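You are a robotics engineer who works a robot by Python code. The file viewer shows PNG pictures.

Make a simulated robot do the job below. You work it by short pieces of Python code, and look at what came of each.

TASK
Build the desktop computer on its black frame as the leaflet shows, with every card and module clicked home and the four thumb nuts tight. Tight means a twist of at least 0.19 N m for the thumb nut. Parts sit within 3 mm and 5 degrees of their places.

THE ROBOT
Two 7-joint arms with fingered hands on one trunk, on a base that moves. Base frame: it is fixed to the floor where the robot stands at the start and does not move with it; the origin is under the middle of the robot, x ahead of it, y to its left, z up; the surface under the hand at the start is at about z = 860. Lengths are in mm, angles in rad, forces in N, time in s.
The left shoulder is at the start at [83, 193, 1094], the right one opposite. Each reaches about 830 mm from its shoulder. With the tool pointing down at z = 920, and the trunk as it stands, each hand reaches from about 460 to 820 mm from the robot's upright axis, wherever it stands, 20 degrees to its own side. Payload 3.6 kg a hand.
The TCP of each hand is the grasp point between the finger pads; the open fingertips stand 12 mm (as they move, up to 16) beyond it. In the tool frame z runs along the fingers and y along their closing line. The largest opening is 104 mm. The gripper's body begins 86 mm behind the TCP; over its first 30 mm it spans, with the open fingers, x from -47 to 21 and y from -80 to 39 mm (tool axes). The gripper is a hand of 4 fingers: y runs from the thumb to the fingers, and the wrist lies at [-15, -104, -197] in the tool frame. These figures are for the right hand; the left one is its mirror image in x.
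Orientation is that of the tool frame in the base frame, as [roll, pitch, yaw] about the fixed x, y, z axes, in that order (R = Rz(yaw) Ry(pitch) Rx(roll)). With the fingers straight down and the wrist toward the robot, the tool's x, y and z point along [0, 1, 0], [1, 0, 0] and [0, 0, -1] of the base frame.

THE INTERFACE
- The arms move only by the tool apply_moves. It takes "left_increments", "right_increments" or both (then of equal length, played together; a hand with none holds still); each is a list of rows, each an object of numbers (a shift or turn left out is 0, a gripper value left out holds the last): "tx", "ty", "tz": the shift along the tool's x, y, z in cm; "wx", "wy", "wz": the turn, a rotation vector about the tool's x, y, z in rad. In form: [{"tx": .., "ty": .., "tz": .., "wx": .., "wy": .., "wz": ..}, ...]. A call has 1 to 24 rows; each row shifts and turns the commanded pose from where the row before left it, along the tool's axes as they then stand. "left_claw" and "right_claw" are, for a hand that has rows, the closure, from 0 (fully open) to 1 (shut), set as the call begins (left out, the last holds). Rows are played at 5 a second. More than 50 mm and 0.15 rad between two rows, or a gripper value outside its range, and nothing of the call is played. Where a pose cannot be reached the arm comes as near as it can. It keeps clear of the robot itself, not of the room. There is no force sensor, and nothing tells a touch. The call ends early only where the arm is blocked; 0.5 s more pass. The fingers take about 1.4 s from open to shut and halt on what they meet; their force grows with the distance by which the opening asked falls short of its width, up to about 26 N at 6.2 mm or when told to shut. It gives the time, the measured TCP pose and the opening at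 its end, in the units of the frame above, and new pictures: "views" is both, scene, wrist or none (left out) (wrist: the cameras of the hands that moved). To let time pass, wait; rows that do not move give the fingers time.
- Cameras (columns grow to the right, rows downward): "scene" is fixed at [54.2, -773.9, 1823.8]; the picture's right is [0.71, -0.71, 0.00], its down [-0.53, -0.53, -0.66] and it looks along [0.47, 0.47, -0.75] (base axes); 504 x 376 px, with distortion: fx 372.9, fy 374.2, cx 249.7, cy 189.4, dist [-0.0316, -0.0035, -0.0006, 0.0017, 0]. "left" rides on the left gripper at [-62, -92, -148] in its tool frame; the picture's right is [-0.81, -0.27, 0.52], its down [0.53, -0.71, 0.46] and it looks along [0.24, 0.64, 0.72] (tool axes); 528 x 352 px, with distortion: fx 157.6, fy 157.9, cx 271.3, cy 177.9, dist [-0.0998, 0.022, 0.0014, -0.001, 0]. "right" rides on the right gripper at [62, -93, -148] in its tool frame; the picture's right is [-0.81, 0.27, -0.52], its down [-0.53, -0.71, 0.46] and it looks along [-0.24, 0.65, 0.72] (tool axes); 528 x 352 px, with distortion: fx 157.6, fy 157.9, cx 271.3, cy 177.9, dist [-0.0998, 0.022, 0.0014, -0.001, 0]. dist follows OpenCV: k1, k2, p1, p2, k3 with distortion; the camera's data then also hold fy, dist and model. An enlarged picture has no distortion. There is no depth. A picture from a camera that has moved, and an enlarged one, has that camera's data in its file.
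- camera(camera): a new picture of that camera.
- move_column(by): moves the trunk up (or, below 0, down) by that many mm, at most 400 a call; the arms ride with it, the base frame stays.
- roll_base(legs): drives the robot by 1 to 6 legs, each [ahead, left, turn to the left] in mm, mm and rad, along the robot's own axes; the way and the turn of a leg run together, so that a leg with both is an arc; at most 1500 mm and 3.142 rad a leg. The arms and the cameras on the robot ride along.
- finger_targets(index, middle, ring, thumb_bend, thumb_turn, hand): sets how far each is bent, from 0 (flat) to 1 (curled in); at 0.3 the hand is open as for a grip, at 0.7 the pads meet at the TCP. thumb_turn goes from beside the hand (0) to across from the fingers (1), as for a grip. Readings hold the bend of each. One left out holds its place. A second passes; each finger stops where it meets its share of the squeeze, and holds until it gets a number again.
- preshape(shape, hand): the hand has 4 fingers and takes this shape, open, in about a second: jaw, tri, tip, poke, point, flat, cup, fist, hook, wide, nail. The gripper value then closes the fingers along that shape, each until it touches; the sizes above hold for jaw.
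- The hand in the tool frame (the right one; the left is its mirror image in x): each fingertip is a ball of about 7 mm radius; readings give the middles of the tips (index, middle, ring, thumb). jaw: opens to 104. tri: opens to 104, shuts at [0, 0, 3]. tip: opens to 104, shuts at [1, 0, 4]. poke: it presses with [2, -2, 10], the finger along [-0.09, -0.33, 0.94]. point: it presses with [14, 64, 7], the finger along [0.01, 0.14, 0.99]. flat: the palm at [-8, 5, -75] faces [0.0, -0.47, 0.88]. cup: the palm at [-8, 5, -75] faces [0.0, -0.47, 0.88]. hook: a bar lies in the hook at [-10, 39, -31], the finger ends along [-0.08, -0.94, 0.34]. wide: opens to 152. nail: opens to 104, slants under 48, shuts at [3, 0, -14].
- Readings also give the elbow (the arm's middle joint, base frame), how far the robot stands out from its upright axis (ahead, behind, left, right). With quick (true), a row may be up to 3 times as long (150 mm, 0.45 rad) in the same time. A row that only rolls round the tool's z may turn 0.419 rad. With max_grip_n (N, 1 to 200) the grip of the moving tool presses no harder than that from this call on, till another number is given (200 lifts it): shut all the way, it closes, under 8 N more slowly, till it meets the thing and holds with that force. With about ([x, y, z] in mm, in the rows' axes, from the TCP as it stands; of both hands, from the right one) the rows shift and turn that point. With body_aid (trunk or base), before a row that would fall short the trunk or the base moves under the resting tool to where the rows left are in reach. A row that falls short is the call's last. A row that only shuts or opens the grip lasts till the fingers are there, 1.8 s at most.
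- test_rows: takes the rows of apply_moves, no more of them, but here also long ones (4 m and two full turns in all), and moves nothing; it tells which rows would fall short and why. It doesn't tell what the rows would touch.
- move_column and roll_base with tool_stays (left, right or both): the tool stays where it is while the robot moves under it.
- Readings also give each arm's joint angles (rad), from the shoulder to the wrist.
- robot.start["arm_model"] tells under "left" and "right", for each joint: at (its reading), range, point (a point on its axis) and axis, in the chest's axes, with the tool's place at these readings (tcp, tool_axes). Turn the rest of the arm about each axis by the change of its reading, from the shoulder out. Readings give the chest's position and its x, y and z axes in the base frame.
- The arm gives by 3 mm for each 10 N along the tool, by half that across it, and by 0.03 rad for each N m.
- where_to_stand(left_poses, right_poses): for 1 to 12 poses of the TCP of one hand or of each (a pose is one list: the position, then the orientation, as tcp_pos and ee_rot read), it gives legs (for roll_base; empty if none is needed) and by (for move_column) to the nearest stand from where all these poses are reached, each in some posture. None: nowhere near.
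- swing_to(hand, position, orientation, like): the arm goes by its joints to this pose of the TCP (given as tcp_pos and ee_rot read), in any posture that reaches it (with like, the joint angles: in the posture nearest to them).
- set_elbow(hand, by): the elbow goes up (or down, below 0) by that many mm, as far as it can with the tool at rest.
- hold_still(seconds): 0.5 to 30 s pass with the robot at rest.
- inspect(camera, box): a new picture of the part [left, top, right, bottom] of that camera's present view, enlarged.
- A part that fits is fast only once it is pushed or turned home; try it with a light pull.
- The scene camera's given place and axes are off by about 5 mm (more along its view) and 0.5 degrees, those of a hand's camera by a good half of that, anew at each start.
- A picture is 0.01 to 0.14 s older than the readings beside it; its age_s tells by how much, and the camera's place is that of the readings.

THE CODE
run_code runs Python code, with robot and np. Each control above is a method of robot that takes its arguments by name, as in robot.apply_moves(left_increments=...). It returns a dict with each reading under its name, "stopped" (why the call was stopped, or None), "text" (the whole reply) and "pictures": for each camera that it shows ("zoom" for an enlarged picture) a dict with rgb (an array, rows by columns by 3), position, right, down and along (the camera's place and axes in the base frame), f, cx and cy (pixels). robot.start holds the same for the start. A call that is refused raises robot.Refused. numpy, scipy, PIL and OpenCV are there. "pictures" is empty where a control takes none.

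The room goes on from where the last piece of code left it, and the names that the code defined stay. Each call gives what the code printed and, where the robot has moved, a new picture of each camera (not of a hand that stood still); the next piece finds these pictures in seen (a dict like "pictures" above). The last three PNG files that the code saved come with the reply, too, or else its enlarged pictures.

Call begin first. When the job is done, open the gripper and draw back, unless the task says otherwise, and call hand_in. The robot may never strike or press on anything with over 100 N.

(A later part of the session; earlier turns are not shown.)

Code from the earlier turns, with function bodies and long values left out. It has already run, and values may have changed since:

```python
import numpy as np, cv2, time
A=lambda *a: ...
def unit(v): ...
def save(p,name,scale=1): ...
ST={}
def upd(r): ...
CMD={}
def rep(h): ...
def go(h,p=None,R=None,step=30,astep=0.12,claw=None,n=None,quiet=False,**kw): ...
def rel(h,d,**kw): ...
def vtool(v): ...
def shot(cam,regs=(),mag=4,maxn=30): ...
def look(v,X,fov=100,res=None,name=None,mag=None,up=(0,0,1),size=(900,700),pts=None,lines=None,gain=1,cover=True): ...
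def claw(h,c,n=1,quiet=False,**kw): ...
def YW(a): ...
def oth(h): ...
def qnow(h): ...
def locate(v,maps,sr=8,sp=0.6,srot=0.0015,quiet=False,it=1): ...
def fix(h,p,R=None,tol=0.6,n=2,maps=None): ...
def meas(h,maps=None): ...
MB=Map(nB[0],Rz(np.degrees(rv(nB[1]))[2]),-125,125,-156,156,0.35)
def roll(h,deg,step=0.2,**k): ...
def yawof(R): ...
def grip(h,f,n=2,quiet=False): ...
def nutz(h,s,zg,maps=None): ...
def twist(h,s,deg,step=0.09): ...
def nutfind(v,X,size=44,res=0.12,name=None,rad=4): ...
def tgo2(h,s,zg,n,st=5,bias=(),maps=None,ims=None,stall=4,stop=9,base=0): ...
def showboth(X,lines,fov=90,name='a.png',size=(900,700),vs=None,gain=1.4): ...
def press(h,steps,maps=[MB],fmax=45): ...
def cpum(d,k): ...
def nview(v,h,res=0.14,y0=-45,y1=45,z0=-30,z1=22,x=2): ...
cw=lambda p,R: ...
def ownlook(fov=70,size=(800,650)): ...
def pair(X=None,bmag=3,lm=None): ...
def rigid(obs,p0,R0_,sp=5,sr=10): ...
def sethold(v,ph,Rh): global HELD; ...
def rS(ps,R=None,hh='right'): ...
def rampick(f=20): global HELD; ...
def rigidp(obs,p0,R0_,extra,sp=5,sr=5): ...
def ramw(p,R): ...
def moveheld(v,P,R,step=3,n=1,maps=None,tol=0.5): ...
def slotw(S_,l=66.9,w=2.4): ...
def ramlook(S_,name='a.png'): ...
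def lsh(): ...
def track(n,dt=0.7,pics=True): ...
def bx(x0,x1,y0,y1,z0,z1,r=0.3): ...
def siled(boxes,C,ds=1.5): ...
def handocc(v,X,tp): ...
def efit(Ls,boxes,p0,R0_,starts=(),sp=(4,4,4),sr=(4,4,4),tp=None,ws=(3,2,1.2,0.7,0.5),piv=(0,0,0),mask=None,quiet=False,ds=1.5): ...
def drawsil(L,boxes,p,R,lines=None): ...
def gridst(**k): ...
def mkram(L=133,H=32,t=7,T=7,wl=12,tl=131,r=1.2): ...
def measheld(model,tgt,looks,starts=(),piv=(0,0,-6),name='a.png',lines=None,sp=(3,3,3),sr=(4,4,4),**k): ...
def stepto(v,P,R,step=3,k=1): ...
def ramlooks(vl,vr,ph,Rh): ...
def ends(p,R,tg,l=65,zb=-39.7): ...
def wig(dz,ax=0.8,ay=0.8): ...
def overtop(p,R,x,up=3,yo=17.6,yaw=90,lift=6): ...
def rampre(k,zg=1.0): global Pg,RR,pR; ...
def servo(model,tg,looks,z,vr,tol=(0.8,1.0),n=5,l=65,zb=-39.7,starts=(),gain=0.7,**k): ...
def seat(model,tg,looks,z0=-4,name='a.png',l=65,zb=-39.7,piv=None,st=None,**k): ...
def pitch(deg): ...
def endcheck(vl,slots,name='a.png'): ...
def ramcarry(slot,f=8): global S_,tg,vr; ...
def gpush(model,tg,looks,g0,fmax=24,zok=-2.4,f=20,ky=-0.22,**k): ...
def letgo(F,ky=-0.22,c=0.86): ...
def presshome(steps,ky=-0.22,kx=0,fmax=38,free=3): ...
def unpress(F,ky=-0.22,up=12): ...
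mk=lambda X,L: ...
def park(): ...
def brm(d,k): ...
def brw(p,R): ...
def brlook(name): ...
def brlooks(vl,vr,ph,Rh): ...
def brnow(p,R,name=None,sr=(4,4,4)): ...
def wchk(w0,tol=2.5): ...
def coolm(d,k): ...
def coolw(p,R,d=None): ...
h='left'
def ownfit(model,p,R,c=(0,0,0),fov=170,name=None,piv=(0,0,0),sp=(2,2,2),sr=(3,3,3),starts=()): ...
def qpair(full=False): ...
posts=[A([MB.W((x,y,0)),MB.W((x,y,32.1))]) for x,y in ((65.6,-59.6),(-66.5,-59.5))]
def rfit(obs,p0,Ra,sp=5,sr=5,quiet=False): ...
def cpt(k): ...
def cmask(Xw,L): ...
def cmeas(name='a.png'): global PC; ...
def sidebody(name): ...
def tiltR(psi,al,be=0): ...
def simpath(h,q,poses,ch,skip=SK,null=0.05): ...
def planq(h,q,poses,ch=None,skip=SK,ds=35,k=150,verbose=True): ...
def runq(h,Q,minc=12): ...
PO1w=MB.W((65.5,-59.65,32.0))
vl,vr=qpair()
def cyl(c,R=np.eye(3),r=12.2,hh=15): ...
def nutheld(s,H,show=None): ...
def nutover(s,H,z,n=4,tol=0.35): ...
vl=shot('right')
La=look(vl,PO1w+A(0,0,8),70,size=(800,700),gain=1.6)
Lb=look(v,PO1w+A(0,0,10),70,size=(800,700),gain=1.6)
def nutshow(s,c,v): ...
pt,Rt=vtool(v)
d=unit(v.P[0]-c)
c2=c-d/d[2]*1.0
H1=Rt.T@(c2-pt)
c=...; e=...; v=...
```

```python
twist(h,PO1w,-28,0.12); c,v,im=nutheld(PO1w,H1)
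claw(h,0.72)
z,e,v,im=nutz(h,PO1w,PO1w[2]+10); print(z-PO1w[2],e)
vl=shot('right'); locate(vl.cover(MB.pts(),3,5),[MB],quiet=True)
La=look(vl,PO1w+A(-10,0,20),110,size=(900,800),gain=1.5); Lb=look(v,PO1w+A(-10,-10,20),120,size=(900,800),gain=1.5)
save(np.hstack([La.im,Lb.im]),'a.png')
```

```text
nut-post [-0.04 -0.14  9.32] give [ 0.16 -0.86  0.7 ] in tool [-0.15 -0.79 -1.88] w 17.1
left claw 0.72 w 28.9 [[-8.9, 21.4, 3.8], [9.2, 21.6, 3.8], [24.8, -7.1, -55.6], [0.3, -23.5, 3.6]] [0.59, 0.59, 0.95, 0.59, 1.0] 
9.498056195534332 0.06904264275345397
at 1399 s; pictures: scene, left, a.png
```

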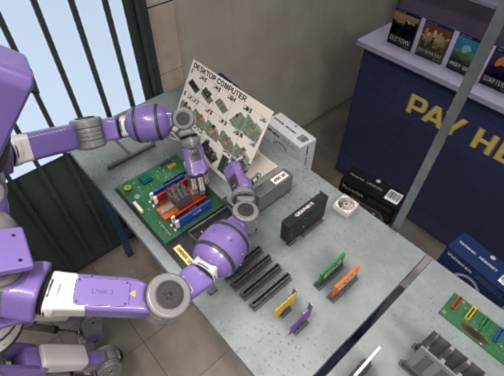

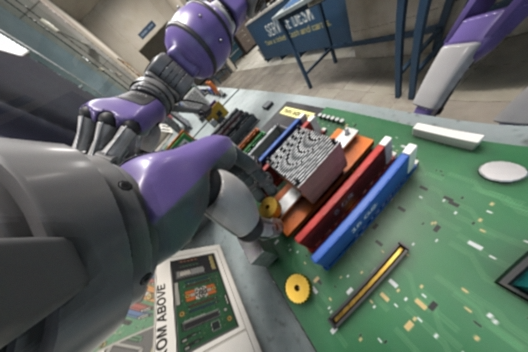

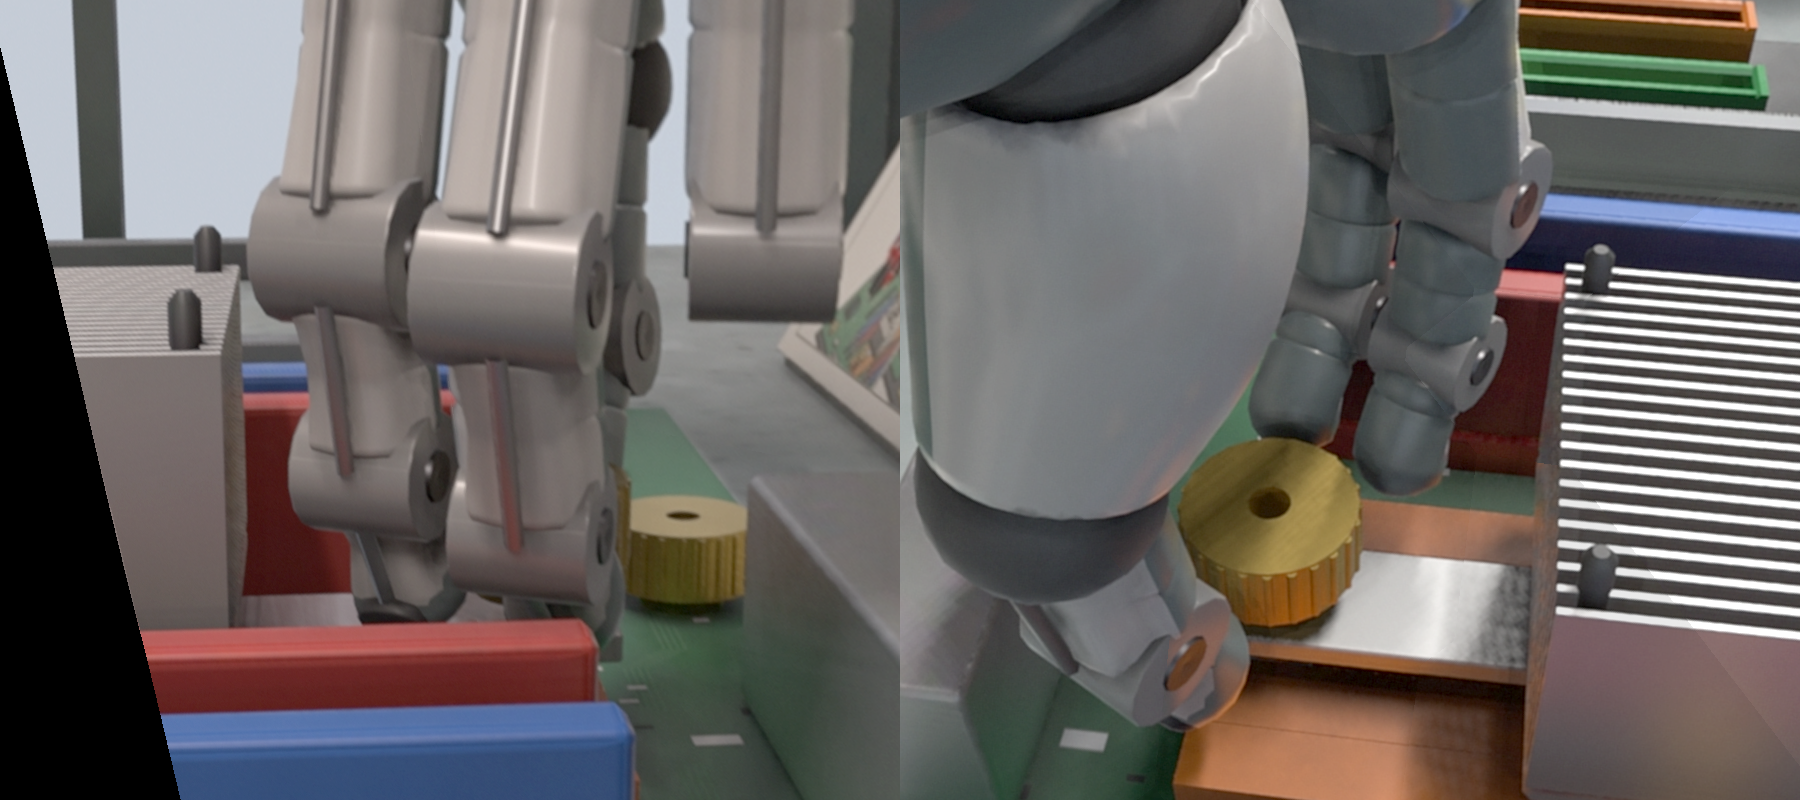

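```python
s=PO1w
def npose(s,y,zt,off=(0.3,-0.8)):
    R=YW(y); return s+A(0,0,zt)-R@A(off[0],off[1],0),R
p,R=npose(s,-105,8.6); go(h,p,R,quiet=True); fix(h,p,R,maps=[MB])
roll(h,50,0.15)
def roomshow():
    v=shot(h); vl=shot(oth(h))
    La=look(vl,s+A(0,0,20),110,size=(900,800),gain=1.5); Lb=look(v,s+A(0,0,20),120,size=(900,800),gain=1.5)
    save(np.hstack([La.im,Lb.im]),'a.png')
roomshow(); p,R=npose(s,-55,8.6); print(meas(h,[MB])[0]-p); rep(h)
```

```text
fix left [-0.13 -0.03 -0.1 ] [0.03 0.17 0.14] q [ 1.61  0.38 -1.06  1.01  1.67 -1.41 -1.19]
[-0.357 -0.549  0.134]
l t1402 p [506.  -83.9 920.9] err [ 0.6 -2.1 -0.5] [-0.1 -0.4  0.2] w 28.8 q [ 1.52  0.6  -1.14  1.57  1.14 -1.05  0.05]
at 1402 s; pictures: scene, left, a.png
```

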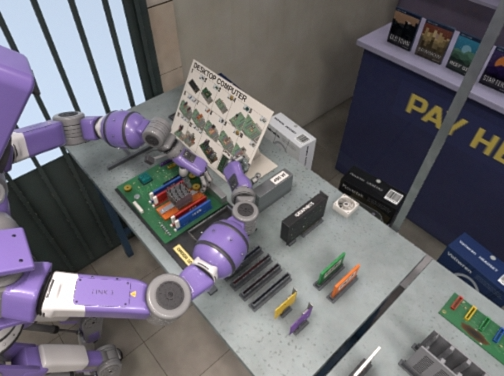

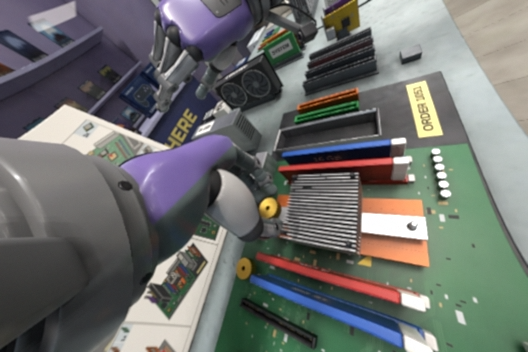

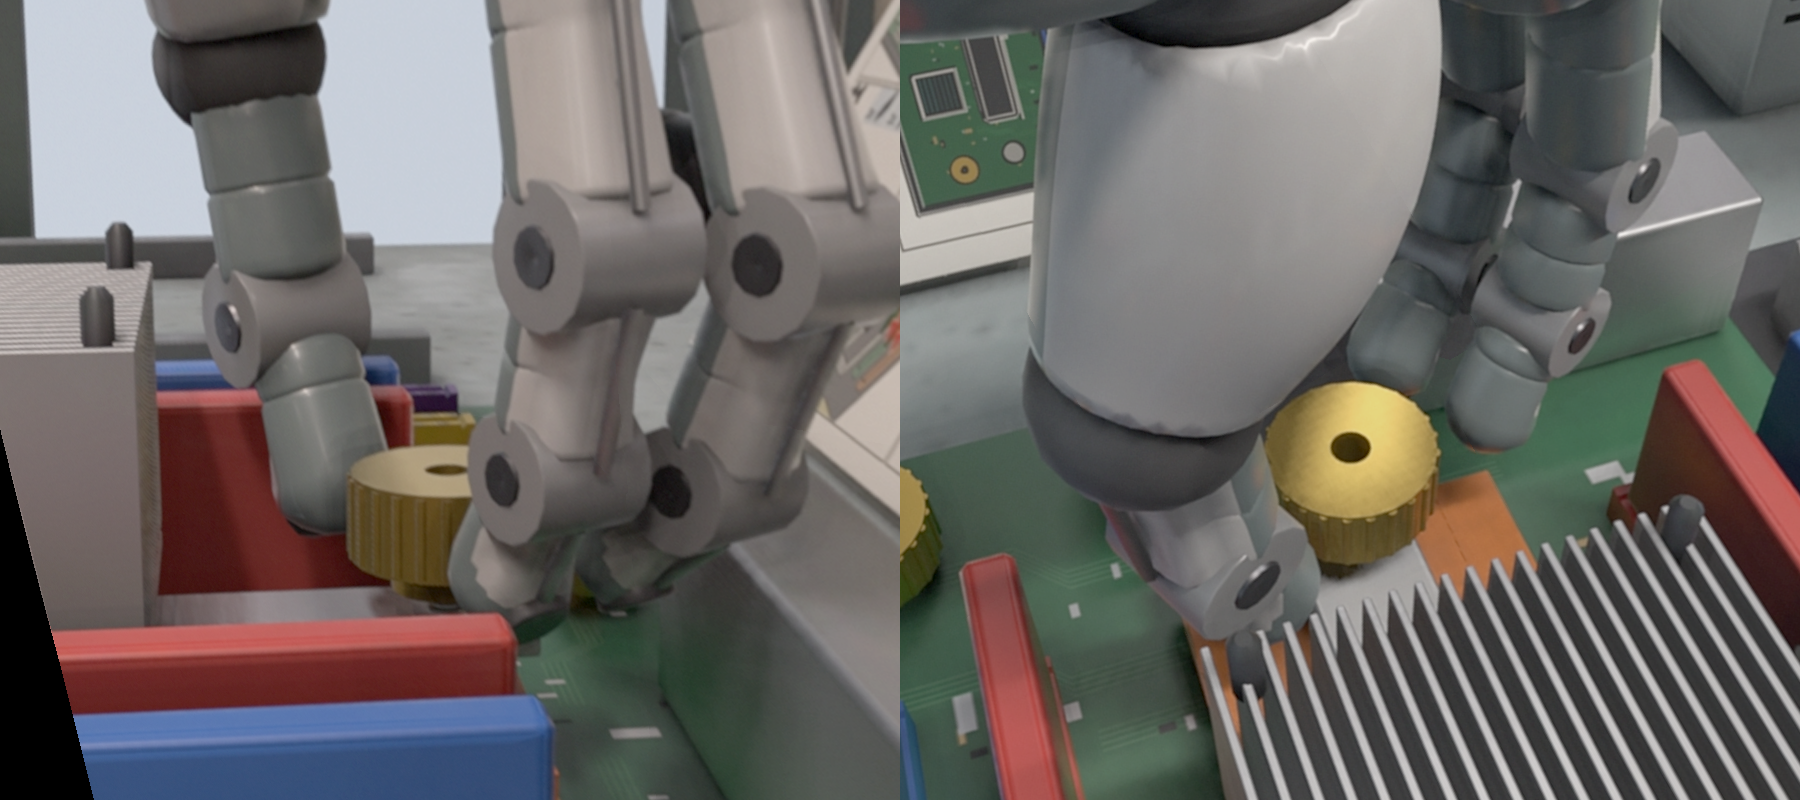

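```python
roll(h,7,0.15)
def stroke2(s,dy,f=12,push=0,zg=9,op=0.72,measure=True):
    grip(h,f,n=1,quiet=True); w=ST[h+'_width']
    if push: rel(h,(0,0,-push),quiet=True)
    roll(h,-dy,0.2); z=None
    if measure:
        z,e,v,im=nutz(h,s,s[2]+zg); p,R=vtool(v); z=z-s[2]
        print('t%.0f'%ST['clock'],'top %.2f'%z,'e%.2f'%e,'tool',(p-s).round(1),'yawerr %.2f'%(yawof(R)-yawof(CMD[h][1])),'w',w,ST[h+'_width'],A(ST[h+'_fingertips'])[[0,1,3]].round(0).astype(int).tolist())
    claw(h,op,quiet=True)
    if push: rel(h,(0,0,push),quiet=True)
    roll(h,dy,0.3); return z
for i in range(5): stroke2(s,62,push=1.0)
print(yawof(CMD[h][1])); roomshow()
```

```text
t1407 top 9.19 e0.10 tool [-0.7 -0.8  8.6] yawerr -0.15 w 15.9 15.2 [[-9, 13, 3], [10, 14, 4], [-1, -17, 3]]
t1414 top 9.03 e0.03 tool [-1.8 -1.4  9.1] yawerr -0.02 w 18.1 15.9 [[-9, 12, 4], [9, 13, 4], [0, -19, 4]]
t1421 top 9.01 e0.04 tool [-1.1 -1.   8.4] yawerr 0.42 w 19.7 18.6 [[-9, 13, 3], [10, 13, 4], [-2, -18, 2]]
t1428 top 8.86 e0.11 tool [-1.7 -0.6  8.4] yawerr 0.17 w 17.6 15.9 [[-10, 12, 5], [9, 14, 4], [-2, -17, 3]]
t1434 top 8.75 e0.09 tool [-1.2 -0.7  8.4] yawerr 0.19 w 15.4 15.5 [[-9, 14, 3], [8, 14, 3], [-1, -18, 3]]
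-48.14844579135632
at 1437 s; pictures: scene, left, a.png
```

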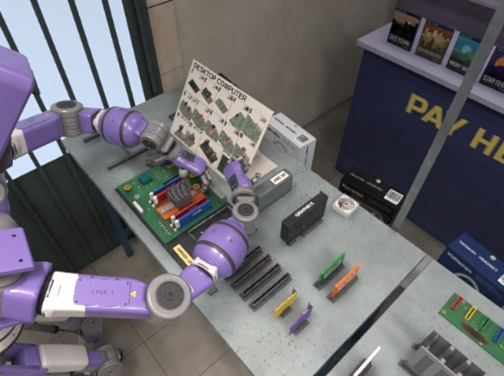

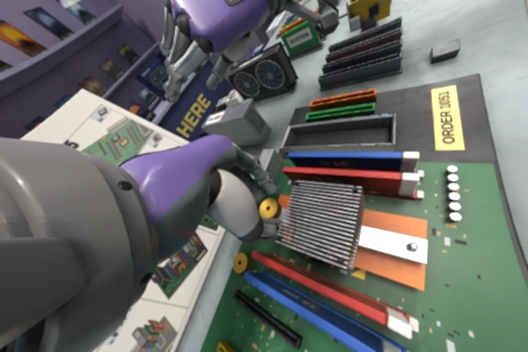

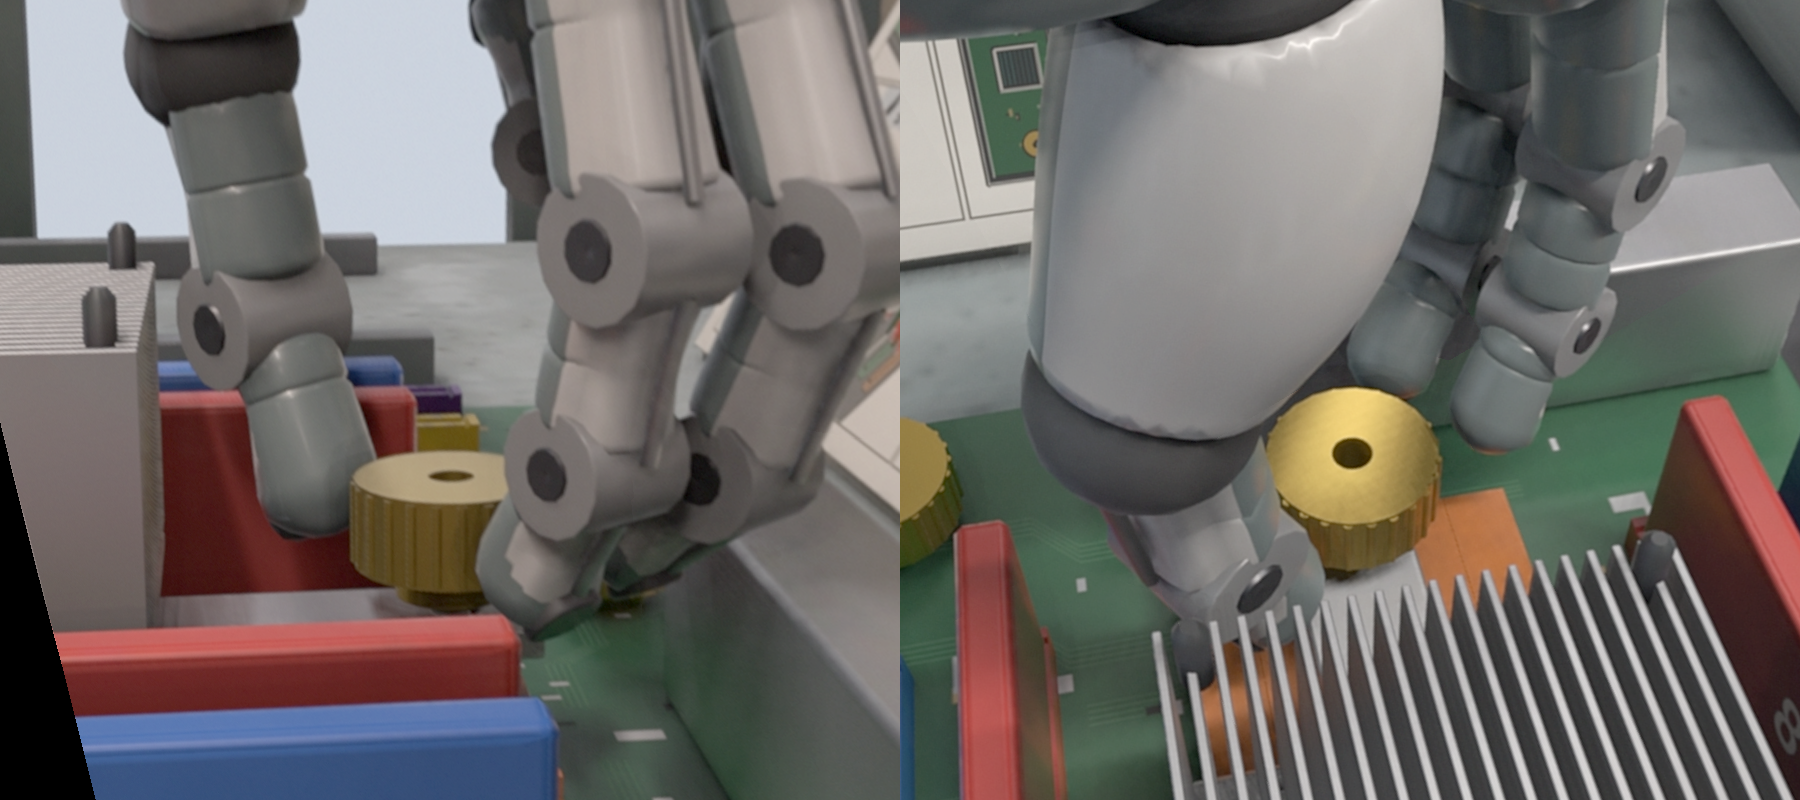

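```python
rel(h,(0.3,0.3,-1.2),quiet=True)
for i in range(10):
    z=stroke2(s,62,zg=8.2-0.12*i)
roomshow()
```

```text
t1441 top 8.54 e0.04 tool [-1.3 -1.3  7.9] yawerr 0.30 w 18.2 18.0 [[-8, 14, 4], [9, 13, 5], [0, -18, 3]]
t1447 top 8.42 e0.03 tool [-1.1 -1.   7.6] yawerr 0.18 w 17.7 17.5 [[-9, 14, 4], [9, 14, 4], [-2, -19, 3]]
t1454 top 8.25 e0.13 tool [-0.9 -1.   8.4] yawerr 0.06 w 17.2 17.1 [[-10, 13, 5], [9, 14, 4], [-1, -18, 3]]
t1460 top 8.11 e0.03 tool [-1.  -0.6  7.7] yawerr -0.05 w 16.5 14.0 [[-9, 13, 4], [9, 14, 4], [0, -19, 3]]
t1466 top 8.02 e0.09 tool [-0.7 -0.4  7.5] yawerr 0.38 w 15.5 15.0 [[-8, 14, 4], [9, 14, 3], [-2, -17, 3]]
t1472 top 7.97 e0.05 tool [-1.1 -1.8  8.6] yawerr 0.15 w 15.0 15.0 [[-7, 13, 4], [9, 13, 4], [-2, -19, 3]]
t1478 top 7.75 e0.10 tool [-0.7 -0.6  7.7] yawerr 0.23 w 17.8 17.3 [[-9, 14, 4], [8, 15, 3], [-1, -18, 3]]
t1484 top 7.65 e0.07 tool [-1.  -0.3  7.5] yawerr 0.12 w 16.4 15.2 [[-8, 14, 4], [9, 14, 4], [-1, -18, 3]]
t1491 top 7.46 e0.09 tool [-0.9 -1.1  7.5] yawerr 0.51 w 17.2 16.9 [[-10, 13, 4], [8, 14, 4], [0, -19, 3]]
t1497 top 7.44 e0.06 tool [-0.8 -1.3  8. ] yawerr 0.47 w 15.6 15.2 [[-8, 13, 4], [9, 14, 4], [-1, -20, 3]]
at 1500 s; pictures: scene, left, a.png
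```

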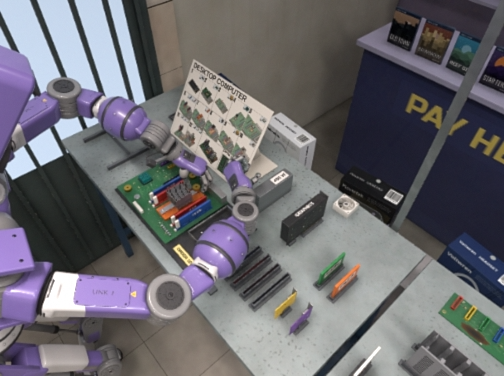

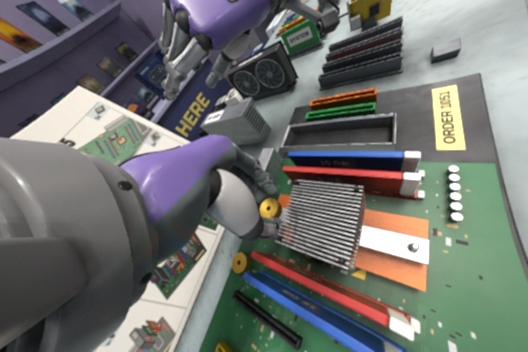

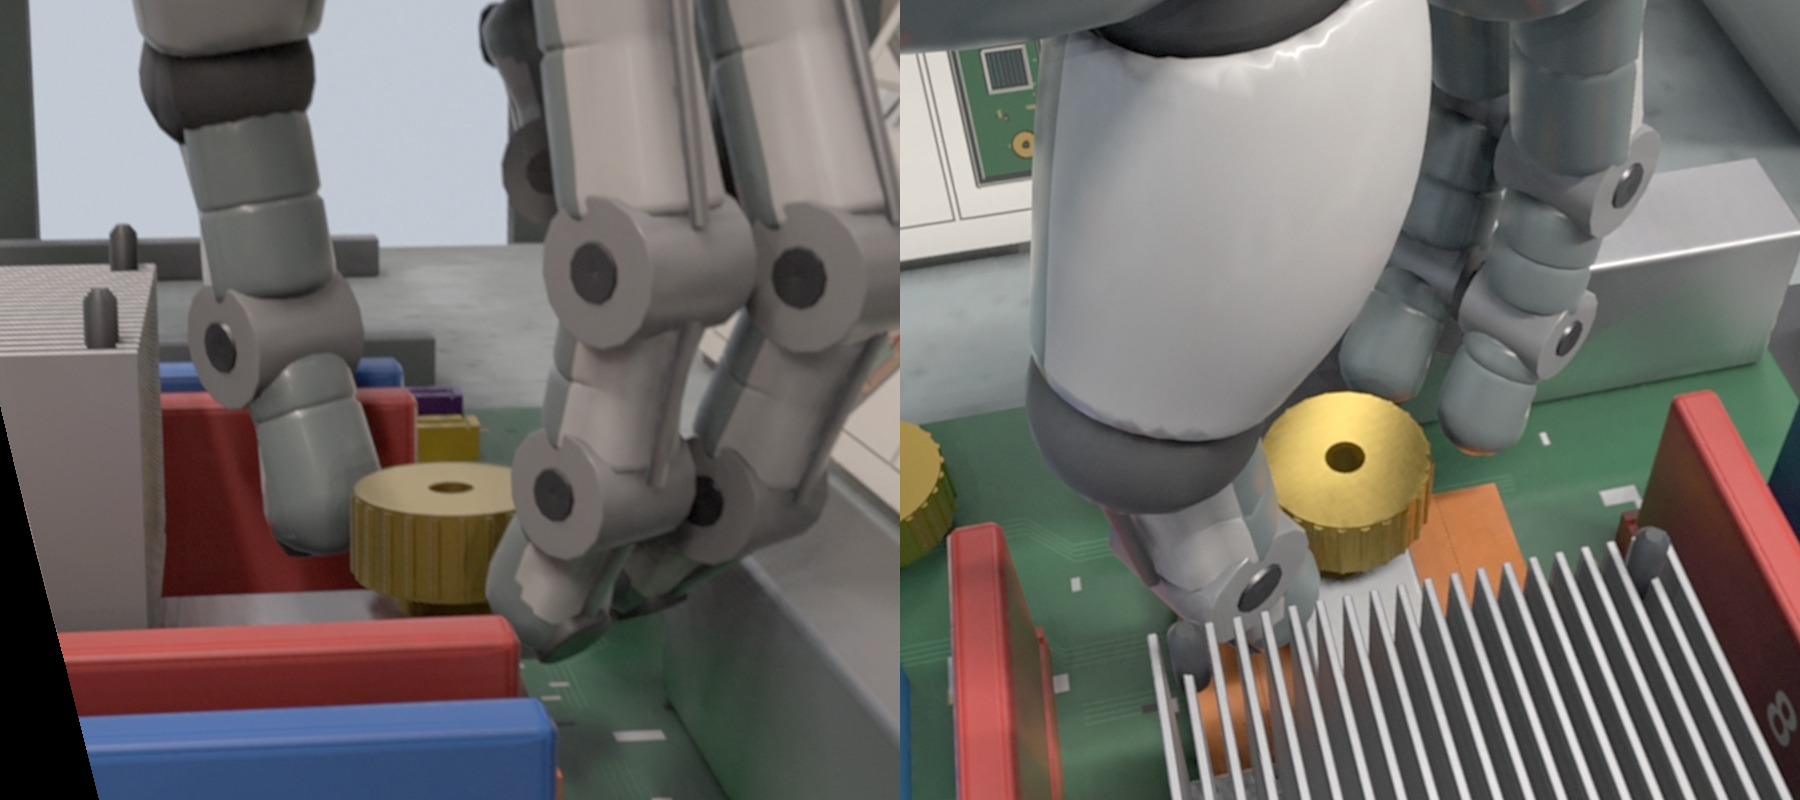

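```python
rep(h)
def finalstroke(s,y0,top,n=12,off=(0.3,-0.8),cl=0.94,f=26,st=5,bias=(),stall=4,dz=-1.0):
    p,R=npose(s,y0,top+dz,off); 
    d=y0-yawof(CMD[h][1])
    if abs(d)>1: roll(h,d,0.25)
    roll(h,4,0.1); roll(h,-4,0.1)
    fix(h,p,R,maps=[MB],n=2,tol=0.5)
    b=np.mean([yawof(meas(h,[MB])[1])-yawof(CMD[h][1])])
    claw(h,cl,max_grip_n=f,quiet=True); claw(h,cl,n=3,quiet=True); print('base %.2f'%b,'w',ST[h+'_width'])
    ims=[]; D,Y=tgo2(h,s,s[2]+top,n,st=st,base=b,ims=ims,bias=bias,stall=stall)
    z,e,v,im=nutz(h,s,s[2]+top); print('top %.2f'%(z-s[2]))
    claw(h,0.72,quiet=True)
    b2=yawof(meas(h,[MB])[1])-yawof(CMD[h][1]); print('base after %.2f'%b2)
    return D,Y,ims
D,Y,ims=finalstroke(s,-50,7.4)
save(np.vstack([np.clip(i*1.5,0,255) for i in ims]),'a.png',1.5)
```

```text
l t1500 p [506.9 -82.7 918.7] err [ 1.2 -1.2 -1.5] [-0.1  0.1  0.2] w 26.7 q [ 1.97  0.63 -1.8   1.61  1.26 -0.71  0.44] 
fix left [-0.11 -0.12 -0.12] [-0.08 -0.05  0.17] q [ 1.96  0.64 -1.79  1.6   1.3  -0.71  0.37]
base 0.39 w 14.3
 yaw -55 step 3.7 nut 3.7 lag 1.3 give 0.03 tool [0.1 0.1] w 12.4 [[-9, 13, 4], [10, 13, 4], [-1, -17, 3]]
 yaw -60 step 4.8 nut 8.4 lag 1.6 give -0.06 tool [0.2 0. ] w 12.3 [[-10, 14, 4], [10, 13, 4], [-1, -15, 3]]
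 yaw -65 step 5.2 nut 13.6 lag 1.4 give 0.14 tool [ 0.1 -0. ] w 12.5 [[-9, 14, 4], [10, 13, 4], [-1, -15, 3]]
 yaw -70 step 5.7 nut 19.3 lag 0.7 give -0.04 tool [0. 0.] w 12.5 [[-9, 14, 4], [10, 13, 4], [0, -17, 3]]
 yaw -75 step 7.3 nut 26.6 lag -1.6 give -0.01 tool [0.2 0.1] w 12.3 [[-10, 13, 4], [9, 13, 4], [0, -18, 3]]
 yaw -80 step 5.6 nut 32.2 lag -2.2 give 0.05 tool [-0.4  0.2] w 13.3 [[-8, 14, 4], [9, 13, 4], [1, -17, 2]]
 yaw -85 step 4.7 nut 36.9 lag -1.9 give -0.19 tool [-0.2  0.2] w 13.3 [[-8, 14, 4], [9, 13, 4], [0, -17, 3]]
 yaw -90 step 4.4 nut 41.3 lag -1.3 give 0.11 tool [-0.1  0.2] w 13.1 [[-8, 14, 4], [9, 13, 4], [0, -17, 3]]
 yaw -95 step 5.0 nut 46.3 lag -1.3 give -0.16 tool [-0.1  0.2] w 13.1 [[-8, 14, 4], [9, 13, 4], [0, -17, 3]]
 yaw -100 step 4.7 nut 51.0 lag -1.0 give 0.24 tool [0.  0.2] w 13.1 [[-8, 14, 4], [9, 13, 4], [0, -17, 3]]
 yaw -105 step 5.6 nut 56.6 lag -1.6 give 0.17 tool [-0. -0.] w 13.1 [[-8, 14, 4], [9, 13, 4], [-1, -16, 4]]
 yaw -110 step 7.3 nut 63.9 lag -3.9 give -0.11 tool [0.2 0.2] w 13.2 [[-10, 12, 4], [9, 13, 4], [0, -17, 3]]
mean give of last 5: 0.05 deg = 0.03 N m
top 7.34
base after 0.32
at 1514 s; pictures: scene, left, a.png
```

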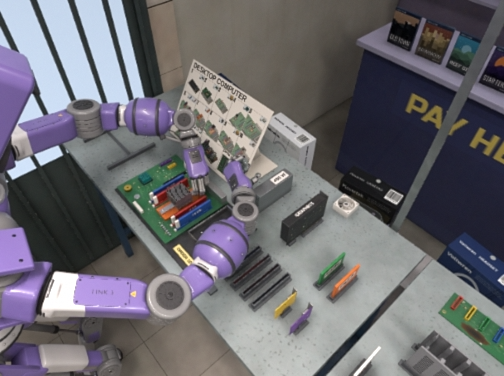

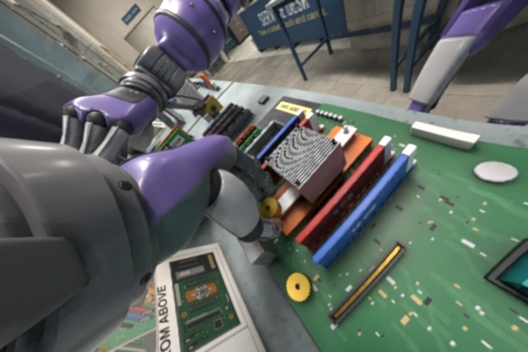

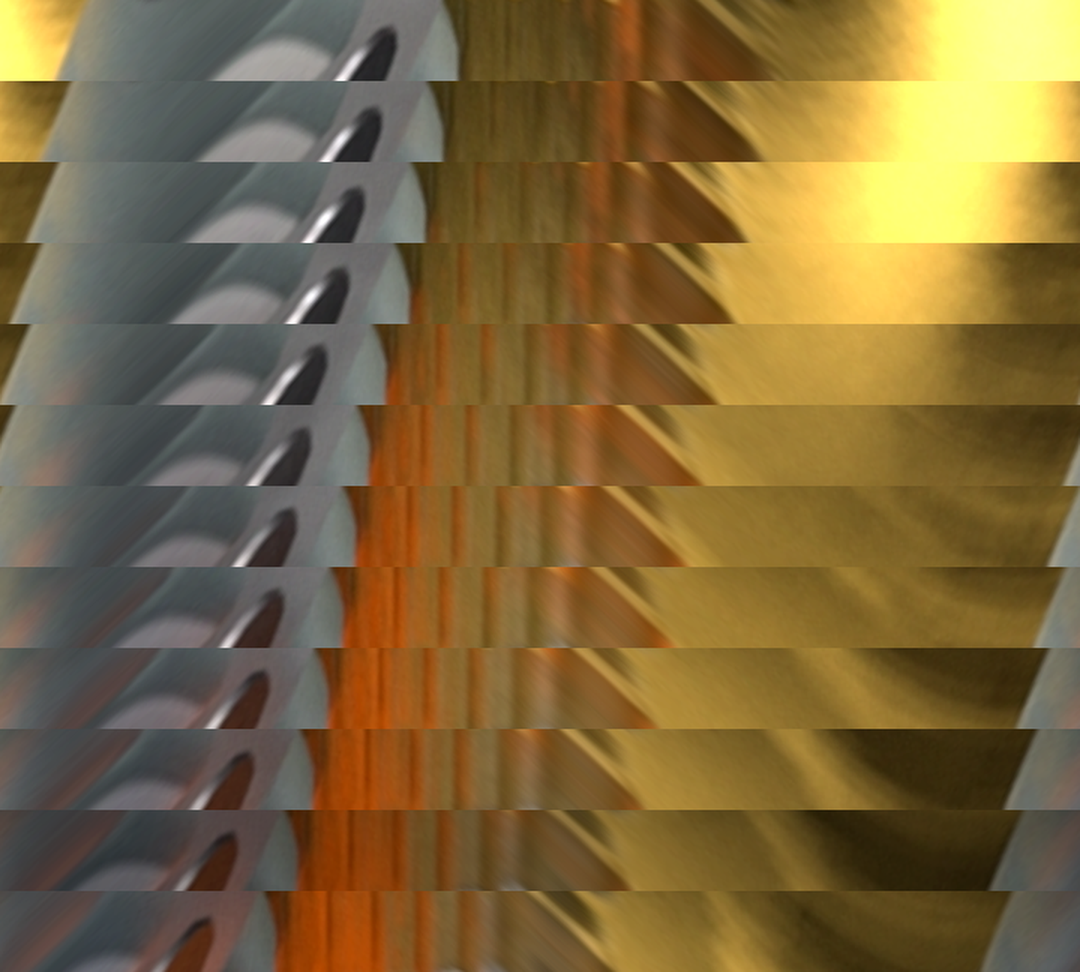

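```python
for k in range(3):
    D,Y,ims=finalstroke(s,-50,7.3-0.13*k,n=6,st=10,stall=3)
    if sum(D)<50: break
```

```text
fix left [-0.14  0.52  0.69] [-0.11  0.23 -0.04] q [ 1.98  0.63 -1.82  1.59  1.33 -0.69  0.36]
base 0.27 w 18.5
 yaw -60 step 9.8 nut 9.8 lag 0.2 give -0.05 tool [-0.1 -0.8] w 18.3 [[-9, 14, 3], [9, 16, 3], [0, -16, 3]]
 yaw -70 step 9.2 nut 19.0 lag 1.0 give 0.11 tool [-0.2 -0.8] w 17.9 [[-9, 14, 3], [11, 15, 4], [0, -16, 3]]
 yaw -80 step 10.3 nut 29.3 lag 0.7 give -0.14 tool [-0.1 -0.9] w 17.8 [[-9, 14, 3], [11, 15, 4], [0, -16, 3]]
 yaw -90 step 9.9 nut 39.2 lag 0.8 give -0.03 tool [-0.  -0.9] w 17.6 [[-9, 14, 3], [11, 15, 4], [0, -16, 3]]
 yaw -100 step 10.3 nut 49.5 lag 0.5 give 0.29 tool [ 0. -1.] w 17.6 [[-9, 14, 3], [11, 15, 4], [0, -16, 3]]
 yaw -110 step -1.9 nut 47.6 lag 12.4 give 0.14 tool [-0.3 -1. ] w 17.6 [[-9, 14, 3], [9, 15, 3], [1, -15, 2]]
mean give of last 5: 0.08 deg = 0.04 N m
top 7.20
base after 0.32
at 1524 s; pictures: scene, 7498_zoom.png, 7499_zoom.png, 7500_zoom.png
```

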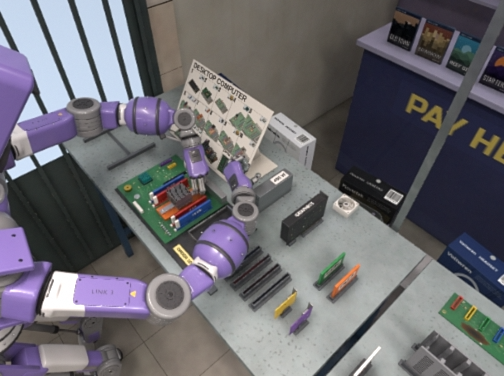

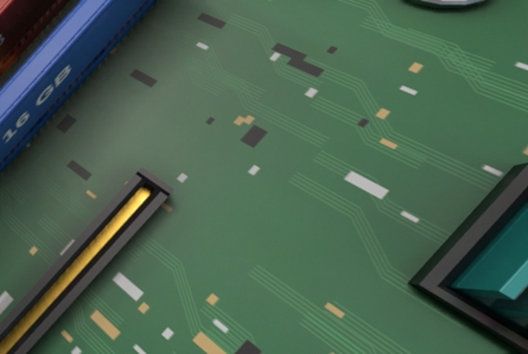

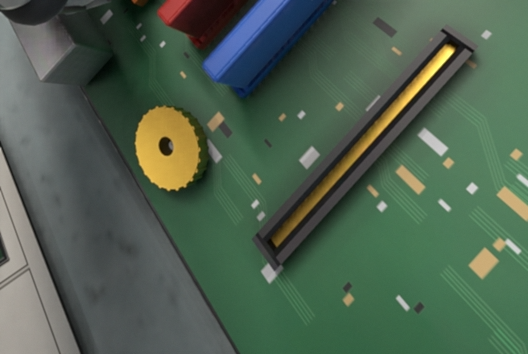

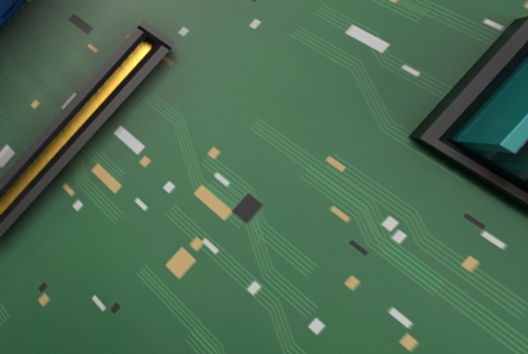

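```python
for k in range(3):
    D,Y,ims=finalstroke(s,-49,7.15-0.12*k,n=8,st=7.5,stall=3)
    if sum(D)<50: break
roomshow()
```

```text
fix left [ 0.5  -0.42  0.77] [ 0.23 -0.19 -0.13] q [ 2.04  0.61 -1.9   1.6   1.33 -0.65  0.42]
base 0.08 w 14.8
 yaw -57 step 6.7 nut 6.7 lag 0.8 give 0.15 tool [-0.1 -0. ] w 15.0 [[-7, 14, 5], [10, 15, 2], [0, -16, 3]]
 yaw -64 step 7.9 nut 14.6 lag 0.4 give 0.37 tool [-0.1  0. ] w 14.8 [[-7, 14, 5], [10, 15, 2], [-1, -17, 4]]
 yaw -72 step 11.3 nut 25.9 lag -3.4 give 0.14 tool [-0.   0.2] w 14.7 [[-9, 14, 4], [8, 14, 3], [-1, -17, 4]]
 yaw -79 step 8.2 nut 34.1 lag -4.1 give 0.45 tool [-0.4  0. ] w 14.7 [[-9, 14, 4], [8, 14, 3], [1, -17, 3]]
 yaw -87 step 8.2 nut 42.3 lag -4.8 give 0.15 tool [-0.3  0.2] w 14.7 [[-8, 13, 3], [8, 14, 3], [1, -17, 3]]
 yaw -94 step 7.0 nut 49.3 lag -4.3 give 0.48 tool [-0.1  0.2] w 14.7 [[-8, 14, 3], [8, 14, 3], [1, -17, 3]]
 yaw -102 step 8.4 nut 57.7 lag -5.2 give 0.19 tool [-0.1  0.2] w 14.7 [[-8, 14, 3], [8, 14, 3], [1, -17, 3]]
 yaw -109 step 8.0 nut 65.7 lag -5.7 give 0.38 tool [-0.   0.1] w 14.7 [[-8, 14, 3], [8, 14, 3], [1, -17, 3]]
mean give of last 5: 0.33 deg = 0.19 N m
top 7.14
base after 0.26
fix left [ 0.11 -0.31  0.19] [-0.18 -0.06 -0.31] q [ 2.09  0.6  -1.98  1.6   1.36 -0.59  0.43]
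base -0.03 w 14.6
 yaw -57 step 5.7 nut 5.7 lag 1.8 give 0.33 tool [-0.1  0.7] w 14.7 [[-8, 14, 4], [7, 14, 4], [-1, -17, 3]]
 yaw -64 step 7.7 nut 13.4 lag 1.6 give 0.20 tool [-0.1  0.7] w 15.2 [[-8, 14, 4], [7, 14, 4], [0, -17, 2]]
 yaw -72 step 8.7 nut 22.1 lag 0.4 give 0.20 tool [-0.2  0.6] w 15.2 [[-8, 14, 4], [7, 14, 4], [0, -17, 2]]
 yaw -79 step 7.5 nut 29.6 lag 0.4 give 0.21 tool [-0.3  0.6] w 15.3 [[-9, 14, 4], [7, 14, 4], [0, -17, 2]]
 yaw -87 step 7.5 nut 37.0 lag 0.5 give 0.38 tool [-0.4  0.7] w 15.3 [[-9, 14, 4], [7, 14, 4], [0, -17, 2]]
 yaw -94 step 11.8 nut 48.9 lag -3.9 give 0.26 tool [0.1 1. ] w 13.9 [[-9, 12, 4], [7, 14, 5], [1, -18, 3]]
 yaw -102 step 7.4 nut 56.3 lag -3.8 give 0.33 tool [-0.4  0.6] w 13.7 [[-10, 12, 4], [8, 14, 4], [1, -17, 2]]
 yaw -109 step 7.1 nut 63.3 lag -3.3 give 0.36 tool [-0.2  0.7] w 13.6 [[-10, 12, 4], [9, 14, 4], [1, -17, 2]]
mean give of last 5: 0.31 deg = 0.18 N m
top 6.90
base after 0.33
fix left [-0.05 -0.02 -0.24] [0.41 0.01 0.19] q [ 2.14  0.58 -2.05  1.6   1.38 -0.56  0.47]
base 0.52 w 12.8
 yaw -57 step -0.2 nut -0.2 lag 7.7 give -0.23 tool [-1.   0.4] w 12.5 [[-9, 13, 4], [10, 14, 5], [2, -17, 3]]
 yaw -64 step 10.8 nut 10.6 lag 4.4 give -0.22 tool [-0.5  0.7] w 11.2 [[-10, 11, 4], [7, 14, 6], [2, -17, 3]]
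 yaw -72 step 6.3 nut 16.9 lag 5.6 give -0.27 tool [-0.4  0.9] w 12.1 [[-9, 14, 3], [8, 14, 4], [0, -17, 3]]
 yaw -79 step 1.1 nut 18.0 lag 12.0 give -0.36 tool [-0.5  0.5] w 12.2 [[-9, 14, 3], [10, 13, 4], [-2, -17, 3]]
 yaw -87 step 9.0 nut 27.0 lag 10.5 give -0.28 tool [-0.4  0.5] w 11.6 [[-10, 12, 4], [10, 13, 4], [-2, -17, 3]]
 yaw -94 step 6.6 nut 33.6 lag 11.4 give -0.41 tool [-0.8  0.5] w 11.6 [[-10, 13, 5], [11, 12, 4], [-2, -17, 3]]
 yaw -102 step 10.5 nut 44.1 lag 8.4 give 0.04 tool [-0.8  1. ] w 11.5 [[-9, 12, 4], [11, 13, 4], [-1, -17, 3]]
 yaw -109 step 9.3 nut 53.5 lag 6.5 give -0.49 tool [-0.7  1. ] w 11.7 [[-9, 12, 4], [11, 13, 4], [0, -17, 2]]
mean give of last 5: -0.30 deg = -0.17 N m
top 6.77
base after 0.20
at 1562 s; pictures: scene, a.png
```

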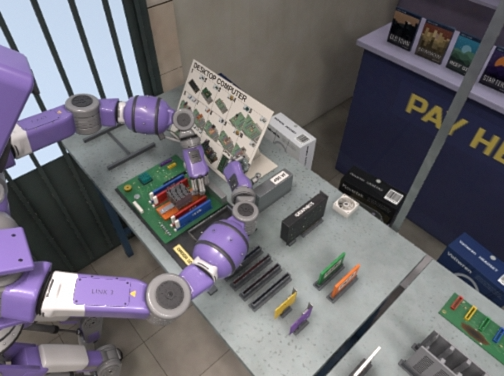

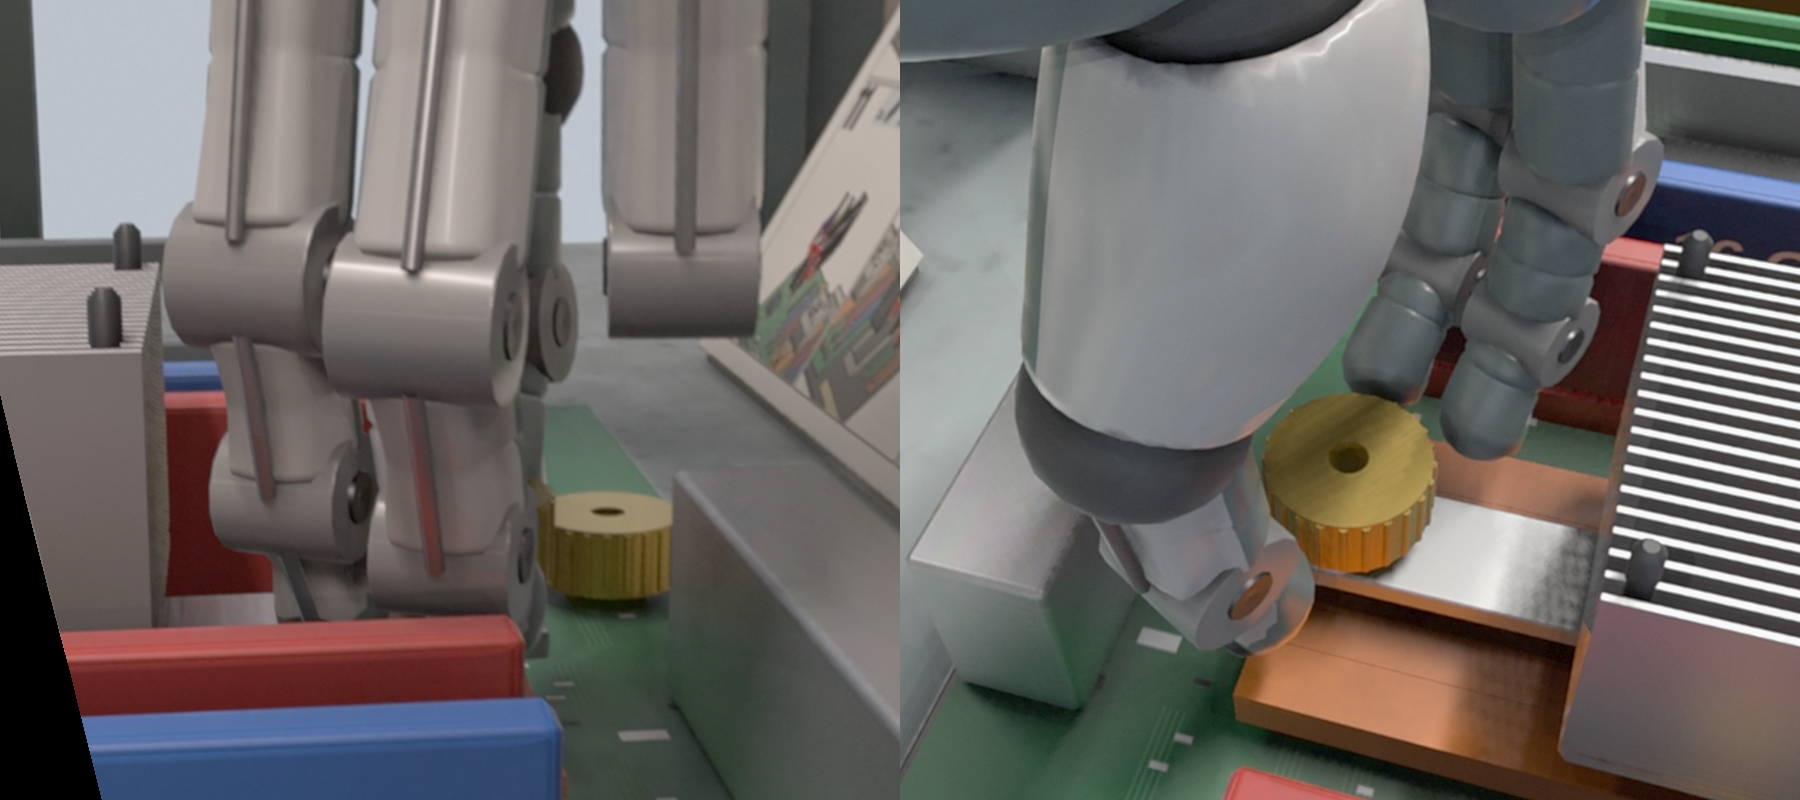

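```python
def elbow(by):
    r=upd(robot.set_elbow(hand=h,by=float(by))); print('elbow',ST[h+'_elbow'] if h+'_elbow' in ST else '',qnow(h).round(2),r['stopped'] or ''); 
roll(h,28,0.25); elbow(-110); rep(h)
for k in range(2):
    D,Y,ims=finalstroke(s,-49,6.75-0.12*k,n=8,st=7.5,stall=3)
    if sum(D)<45: break
save(np.vstack([np.clip(i*1.5,0,255) for i in ims]),'a.png',1.5)
```

```text
elbow [304.9, 222.9, 1074.6] [ 1.48  0.48 -0.95  1.33  1.41 -1.24 -0.66] 
l t1564 p [505.1 -82.2 918.5] err [-0.3 -1.4  0.1] [-0.  -0.   0.1] w 30.1 q [ 1.48  0.48 -0.95  1.33  1.41 -1.24 -0.66] 
fix left [-0.07  0.19 -0.26] [ 0.06  0.1  -0.01] q [ 1.41  0.54 -0.97  1.6   0.98 -1.17  0.13]
base 0.44 w 14.0
 yaw -57 step 4.5 nut 4.5 lag 3.0 give 0.09 tool [-0.4 -0.3] w 13.9 [[-9, 14, 4], [11, 14, 3], [-2, -16, 3]]
 yaw -64 step 10.9 nut 15.4 lag -0.4 give -0.12 tool [-0.4 -0. ] w 14.0 [[-9, 13, 5], [8, 14, 4], [0, -15, 3]]
 yaw -72 step 9.1 nut 24.5 lag -2.0 give -0.27 tool [-0.6 -0. ] w 14.0 [[-9, 13, 5], [10, 14, 4], [1, -16, 1]]
 yaw -79 step 7.6 nut 32.1 lag -2.1 give -0.17 tool [-0.7  0.1] w 14.0 [[-9, 13, 5], [10, 14, 4], [1, -17, 2]]
 yaw -87 step 7.6 nut 39.7 lag -2.2 give -0.35 tool [-0.8  0.1] w 13.9 [[-9, 13, 5], [10, 14, 4], [1, -17, 2]]
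 yaw -94 step 7.4 nut 47.2 lag -2.2 give -0.33 tool [-0.6  0.1] w 13.9 [[-9, 13, 5], [10, 14, 4], [1, -17, 2]]
 yaw -102 step 7.7 nut 54.8 lag -2.3 give -0.04 tool [-0.6  0.2] w 13.9 [[-9, 13, 5], [10, 14, 4], [1, -17, 2]]
 yaw -109 step 8.5 nut 63.4 lag -3.4 give -0.42 tool [-0.6  0.1] w 13.9 [[-9, 13, 5], [10, 14, 4], [1, -17, 2]]
mean give of last 5: -0.26 deg = -0.15 N m
top 6.54
base after 0.18
fix left [-0.65 -0.63  0.09] [ 0.11 -0.06 -0.16] q [ 1.41  0.55 -0.98  1.6   0.98 -1.17  0.13]
base 0.08 w 18.5
 yaw -57 step 5.9 nut 5.9 lag 1.6 give 0.30 tool [-0.8 -0.4] w 18.2 [[-8, 14, 3], [8, 15, 2], [0, -16, 3]]
 yaw -64 step 7.3 nut 13.2 lag 1.8 give 0.57 tool [-0.7 -0.3] w 18.1 [[-8, 14, 3], [8, 15, 2], [0, -16, 3]]
 yaw -72 step 7.9 nut 21.1 lag 1.4 give 0.26 tool [-0.6 -0.3] w 18.1 [[-8, 14, 3], [8, 15, 2], [0, -16, 3]]
 yaw -79 step 7.4 nut 28.5 lag 1.5 give 0.36 tool [-0.6 -0.2] w 18.1 [[-8, 14, 3], [8, 15, 2], [0, -16, 3]]
 yaw -87 step 7.0 nut 35.4 lag 2.1 give 0.27 tool [-0.3 -0.2] w 17.8 [[-8, 14, 3], [9, 15, 3], [0, -16, 3]]
 yaw -94 step 8.9 nut 44.3 lag 0.7 give 0.12 tool [-0.8 -0.5] w 17.7 [[-8, 14, 3], [9, 15, 3], [0, -16, 2]]
 yaw -102 step 8.3 nut 52.6 lag -0.1 give 0.34 tool [-0.6 -0.6] w 17.4 [[-8, 14, 3], [9, 15, 3], [0, -16, 2]]
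 yaw -109 step 7.7 nut 60.4 lag -0.4 give 0.49 tool [-0.7 -0.6] w 17.4 [[-8, 14, 3], [9, 15, 3], [0, -16, 2]]
mean give of last 5: 0.31 deg = 0.18 N m
top 6.42
base after 0.54
at 1586 s; pictures: scene, a.png
```

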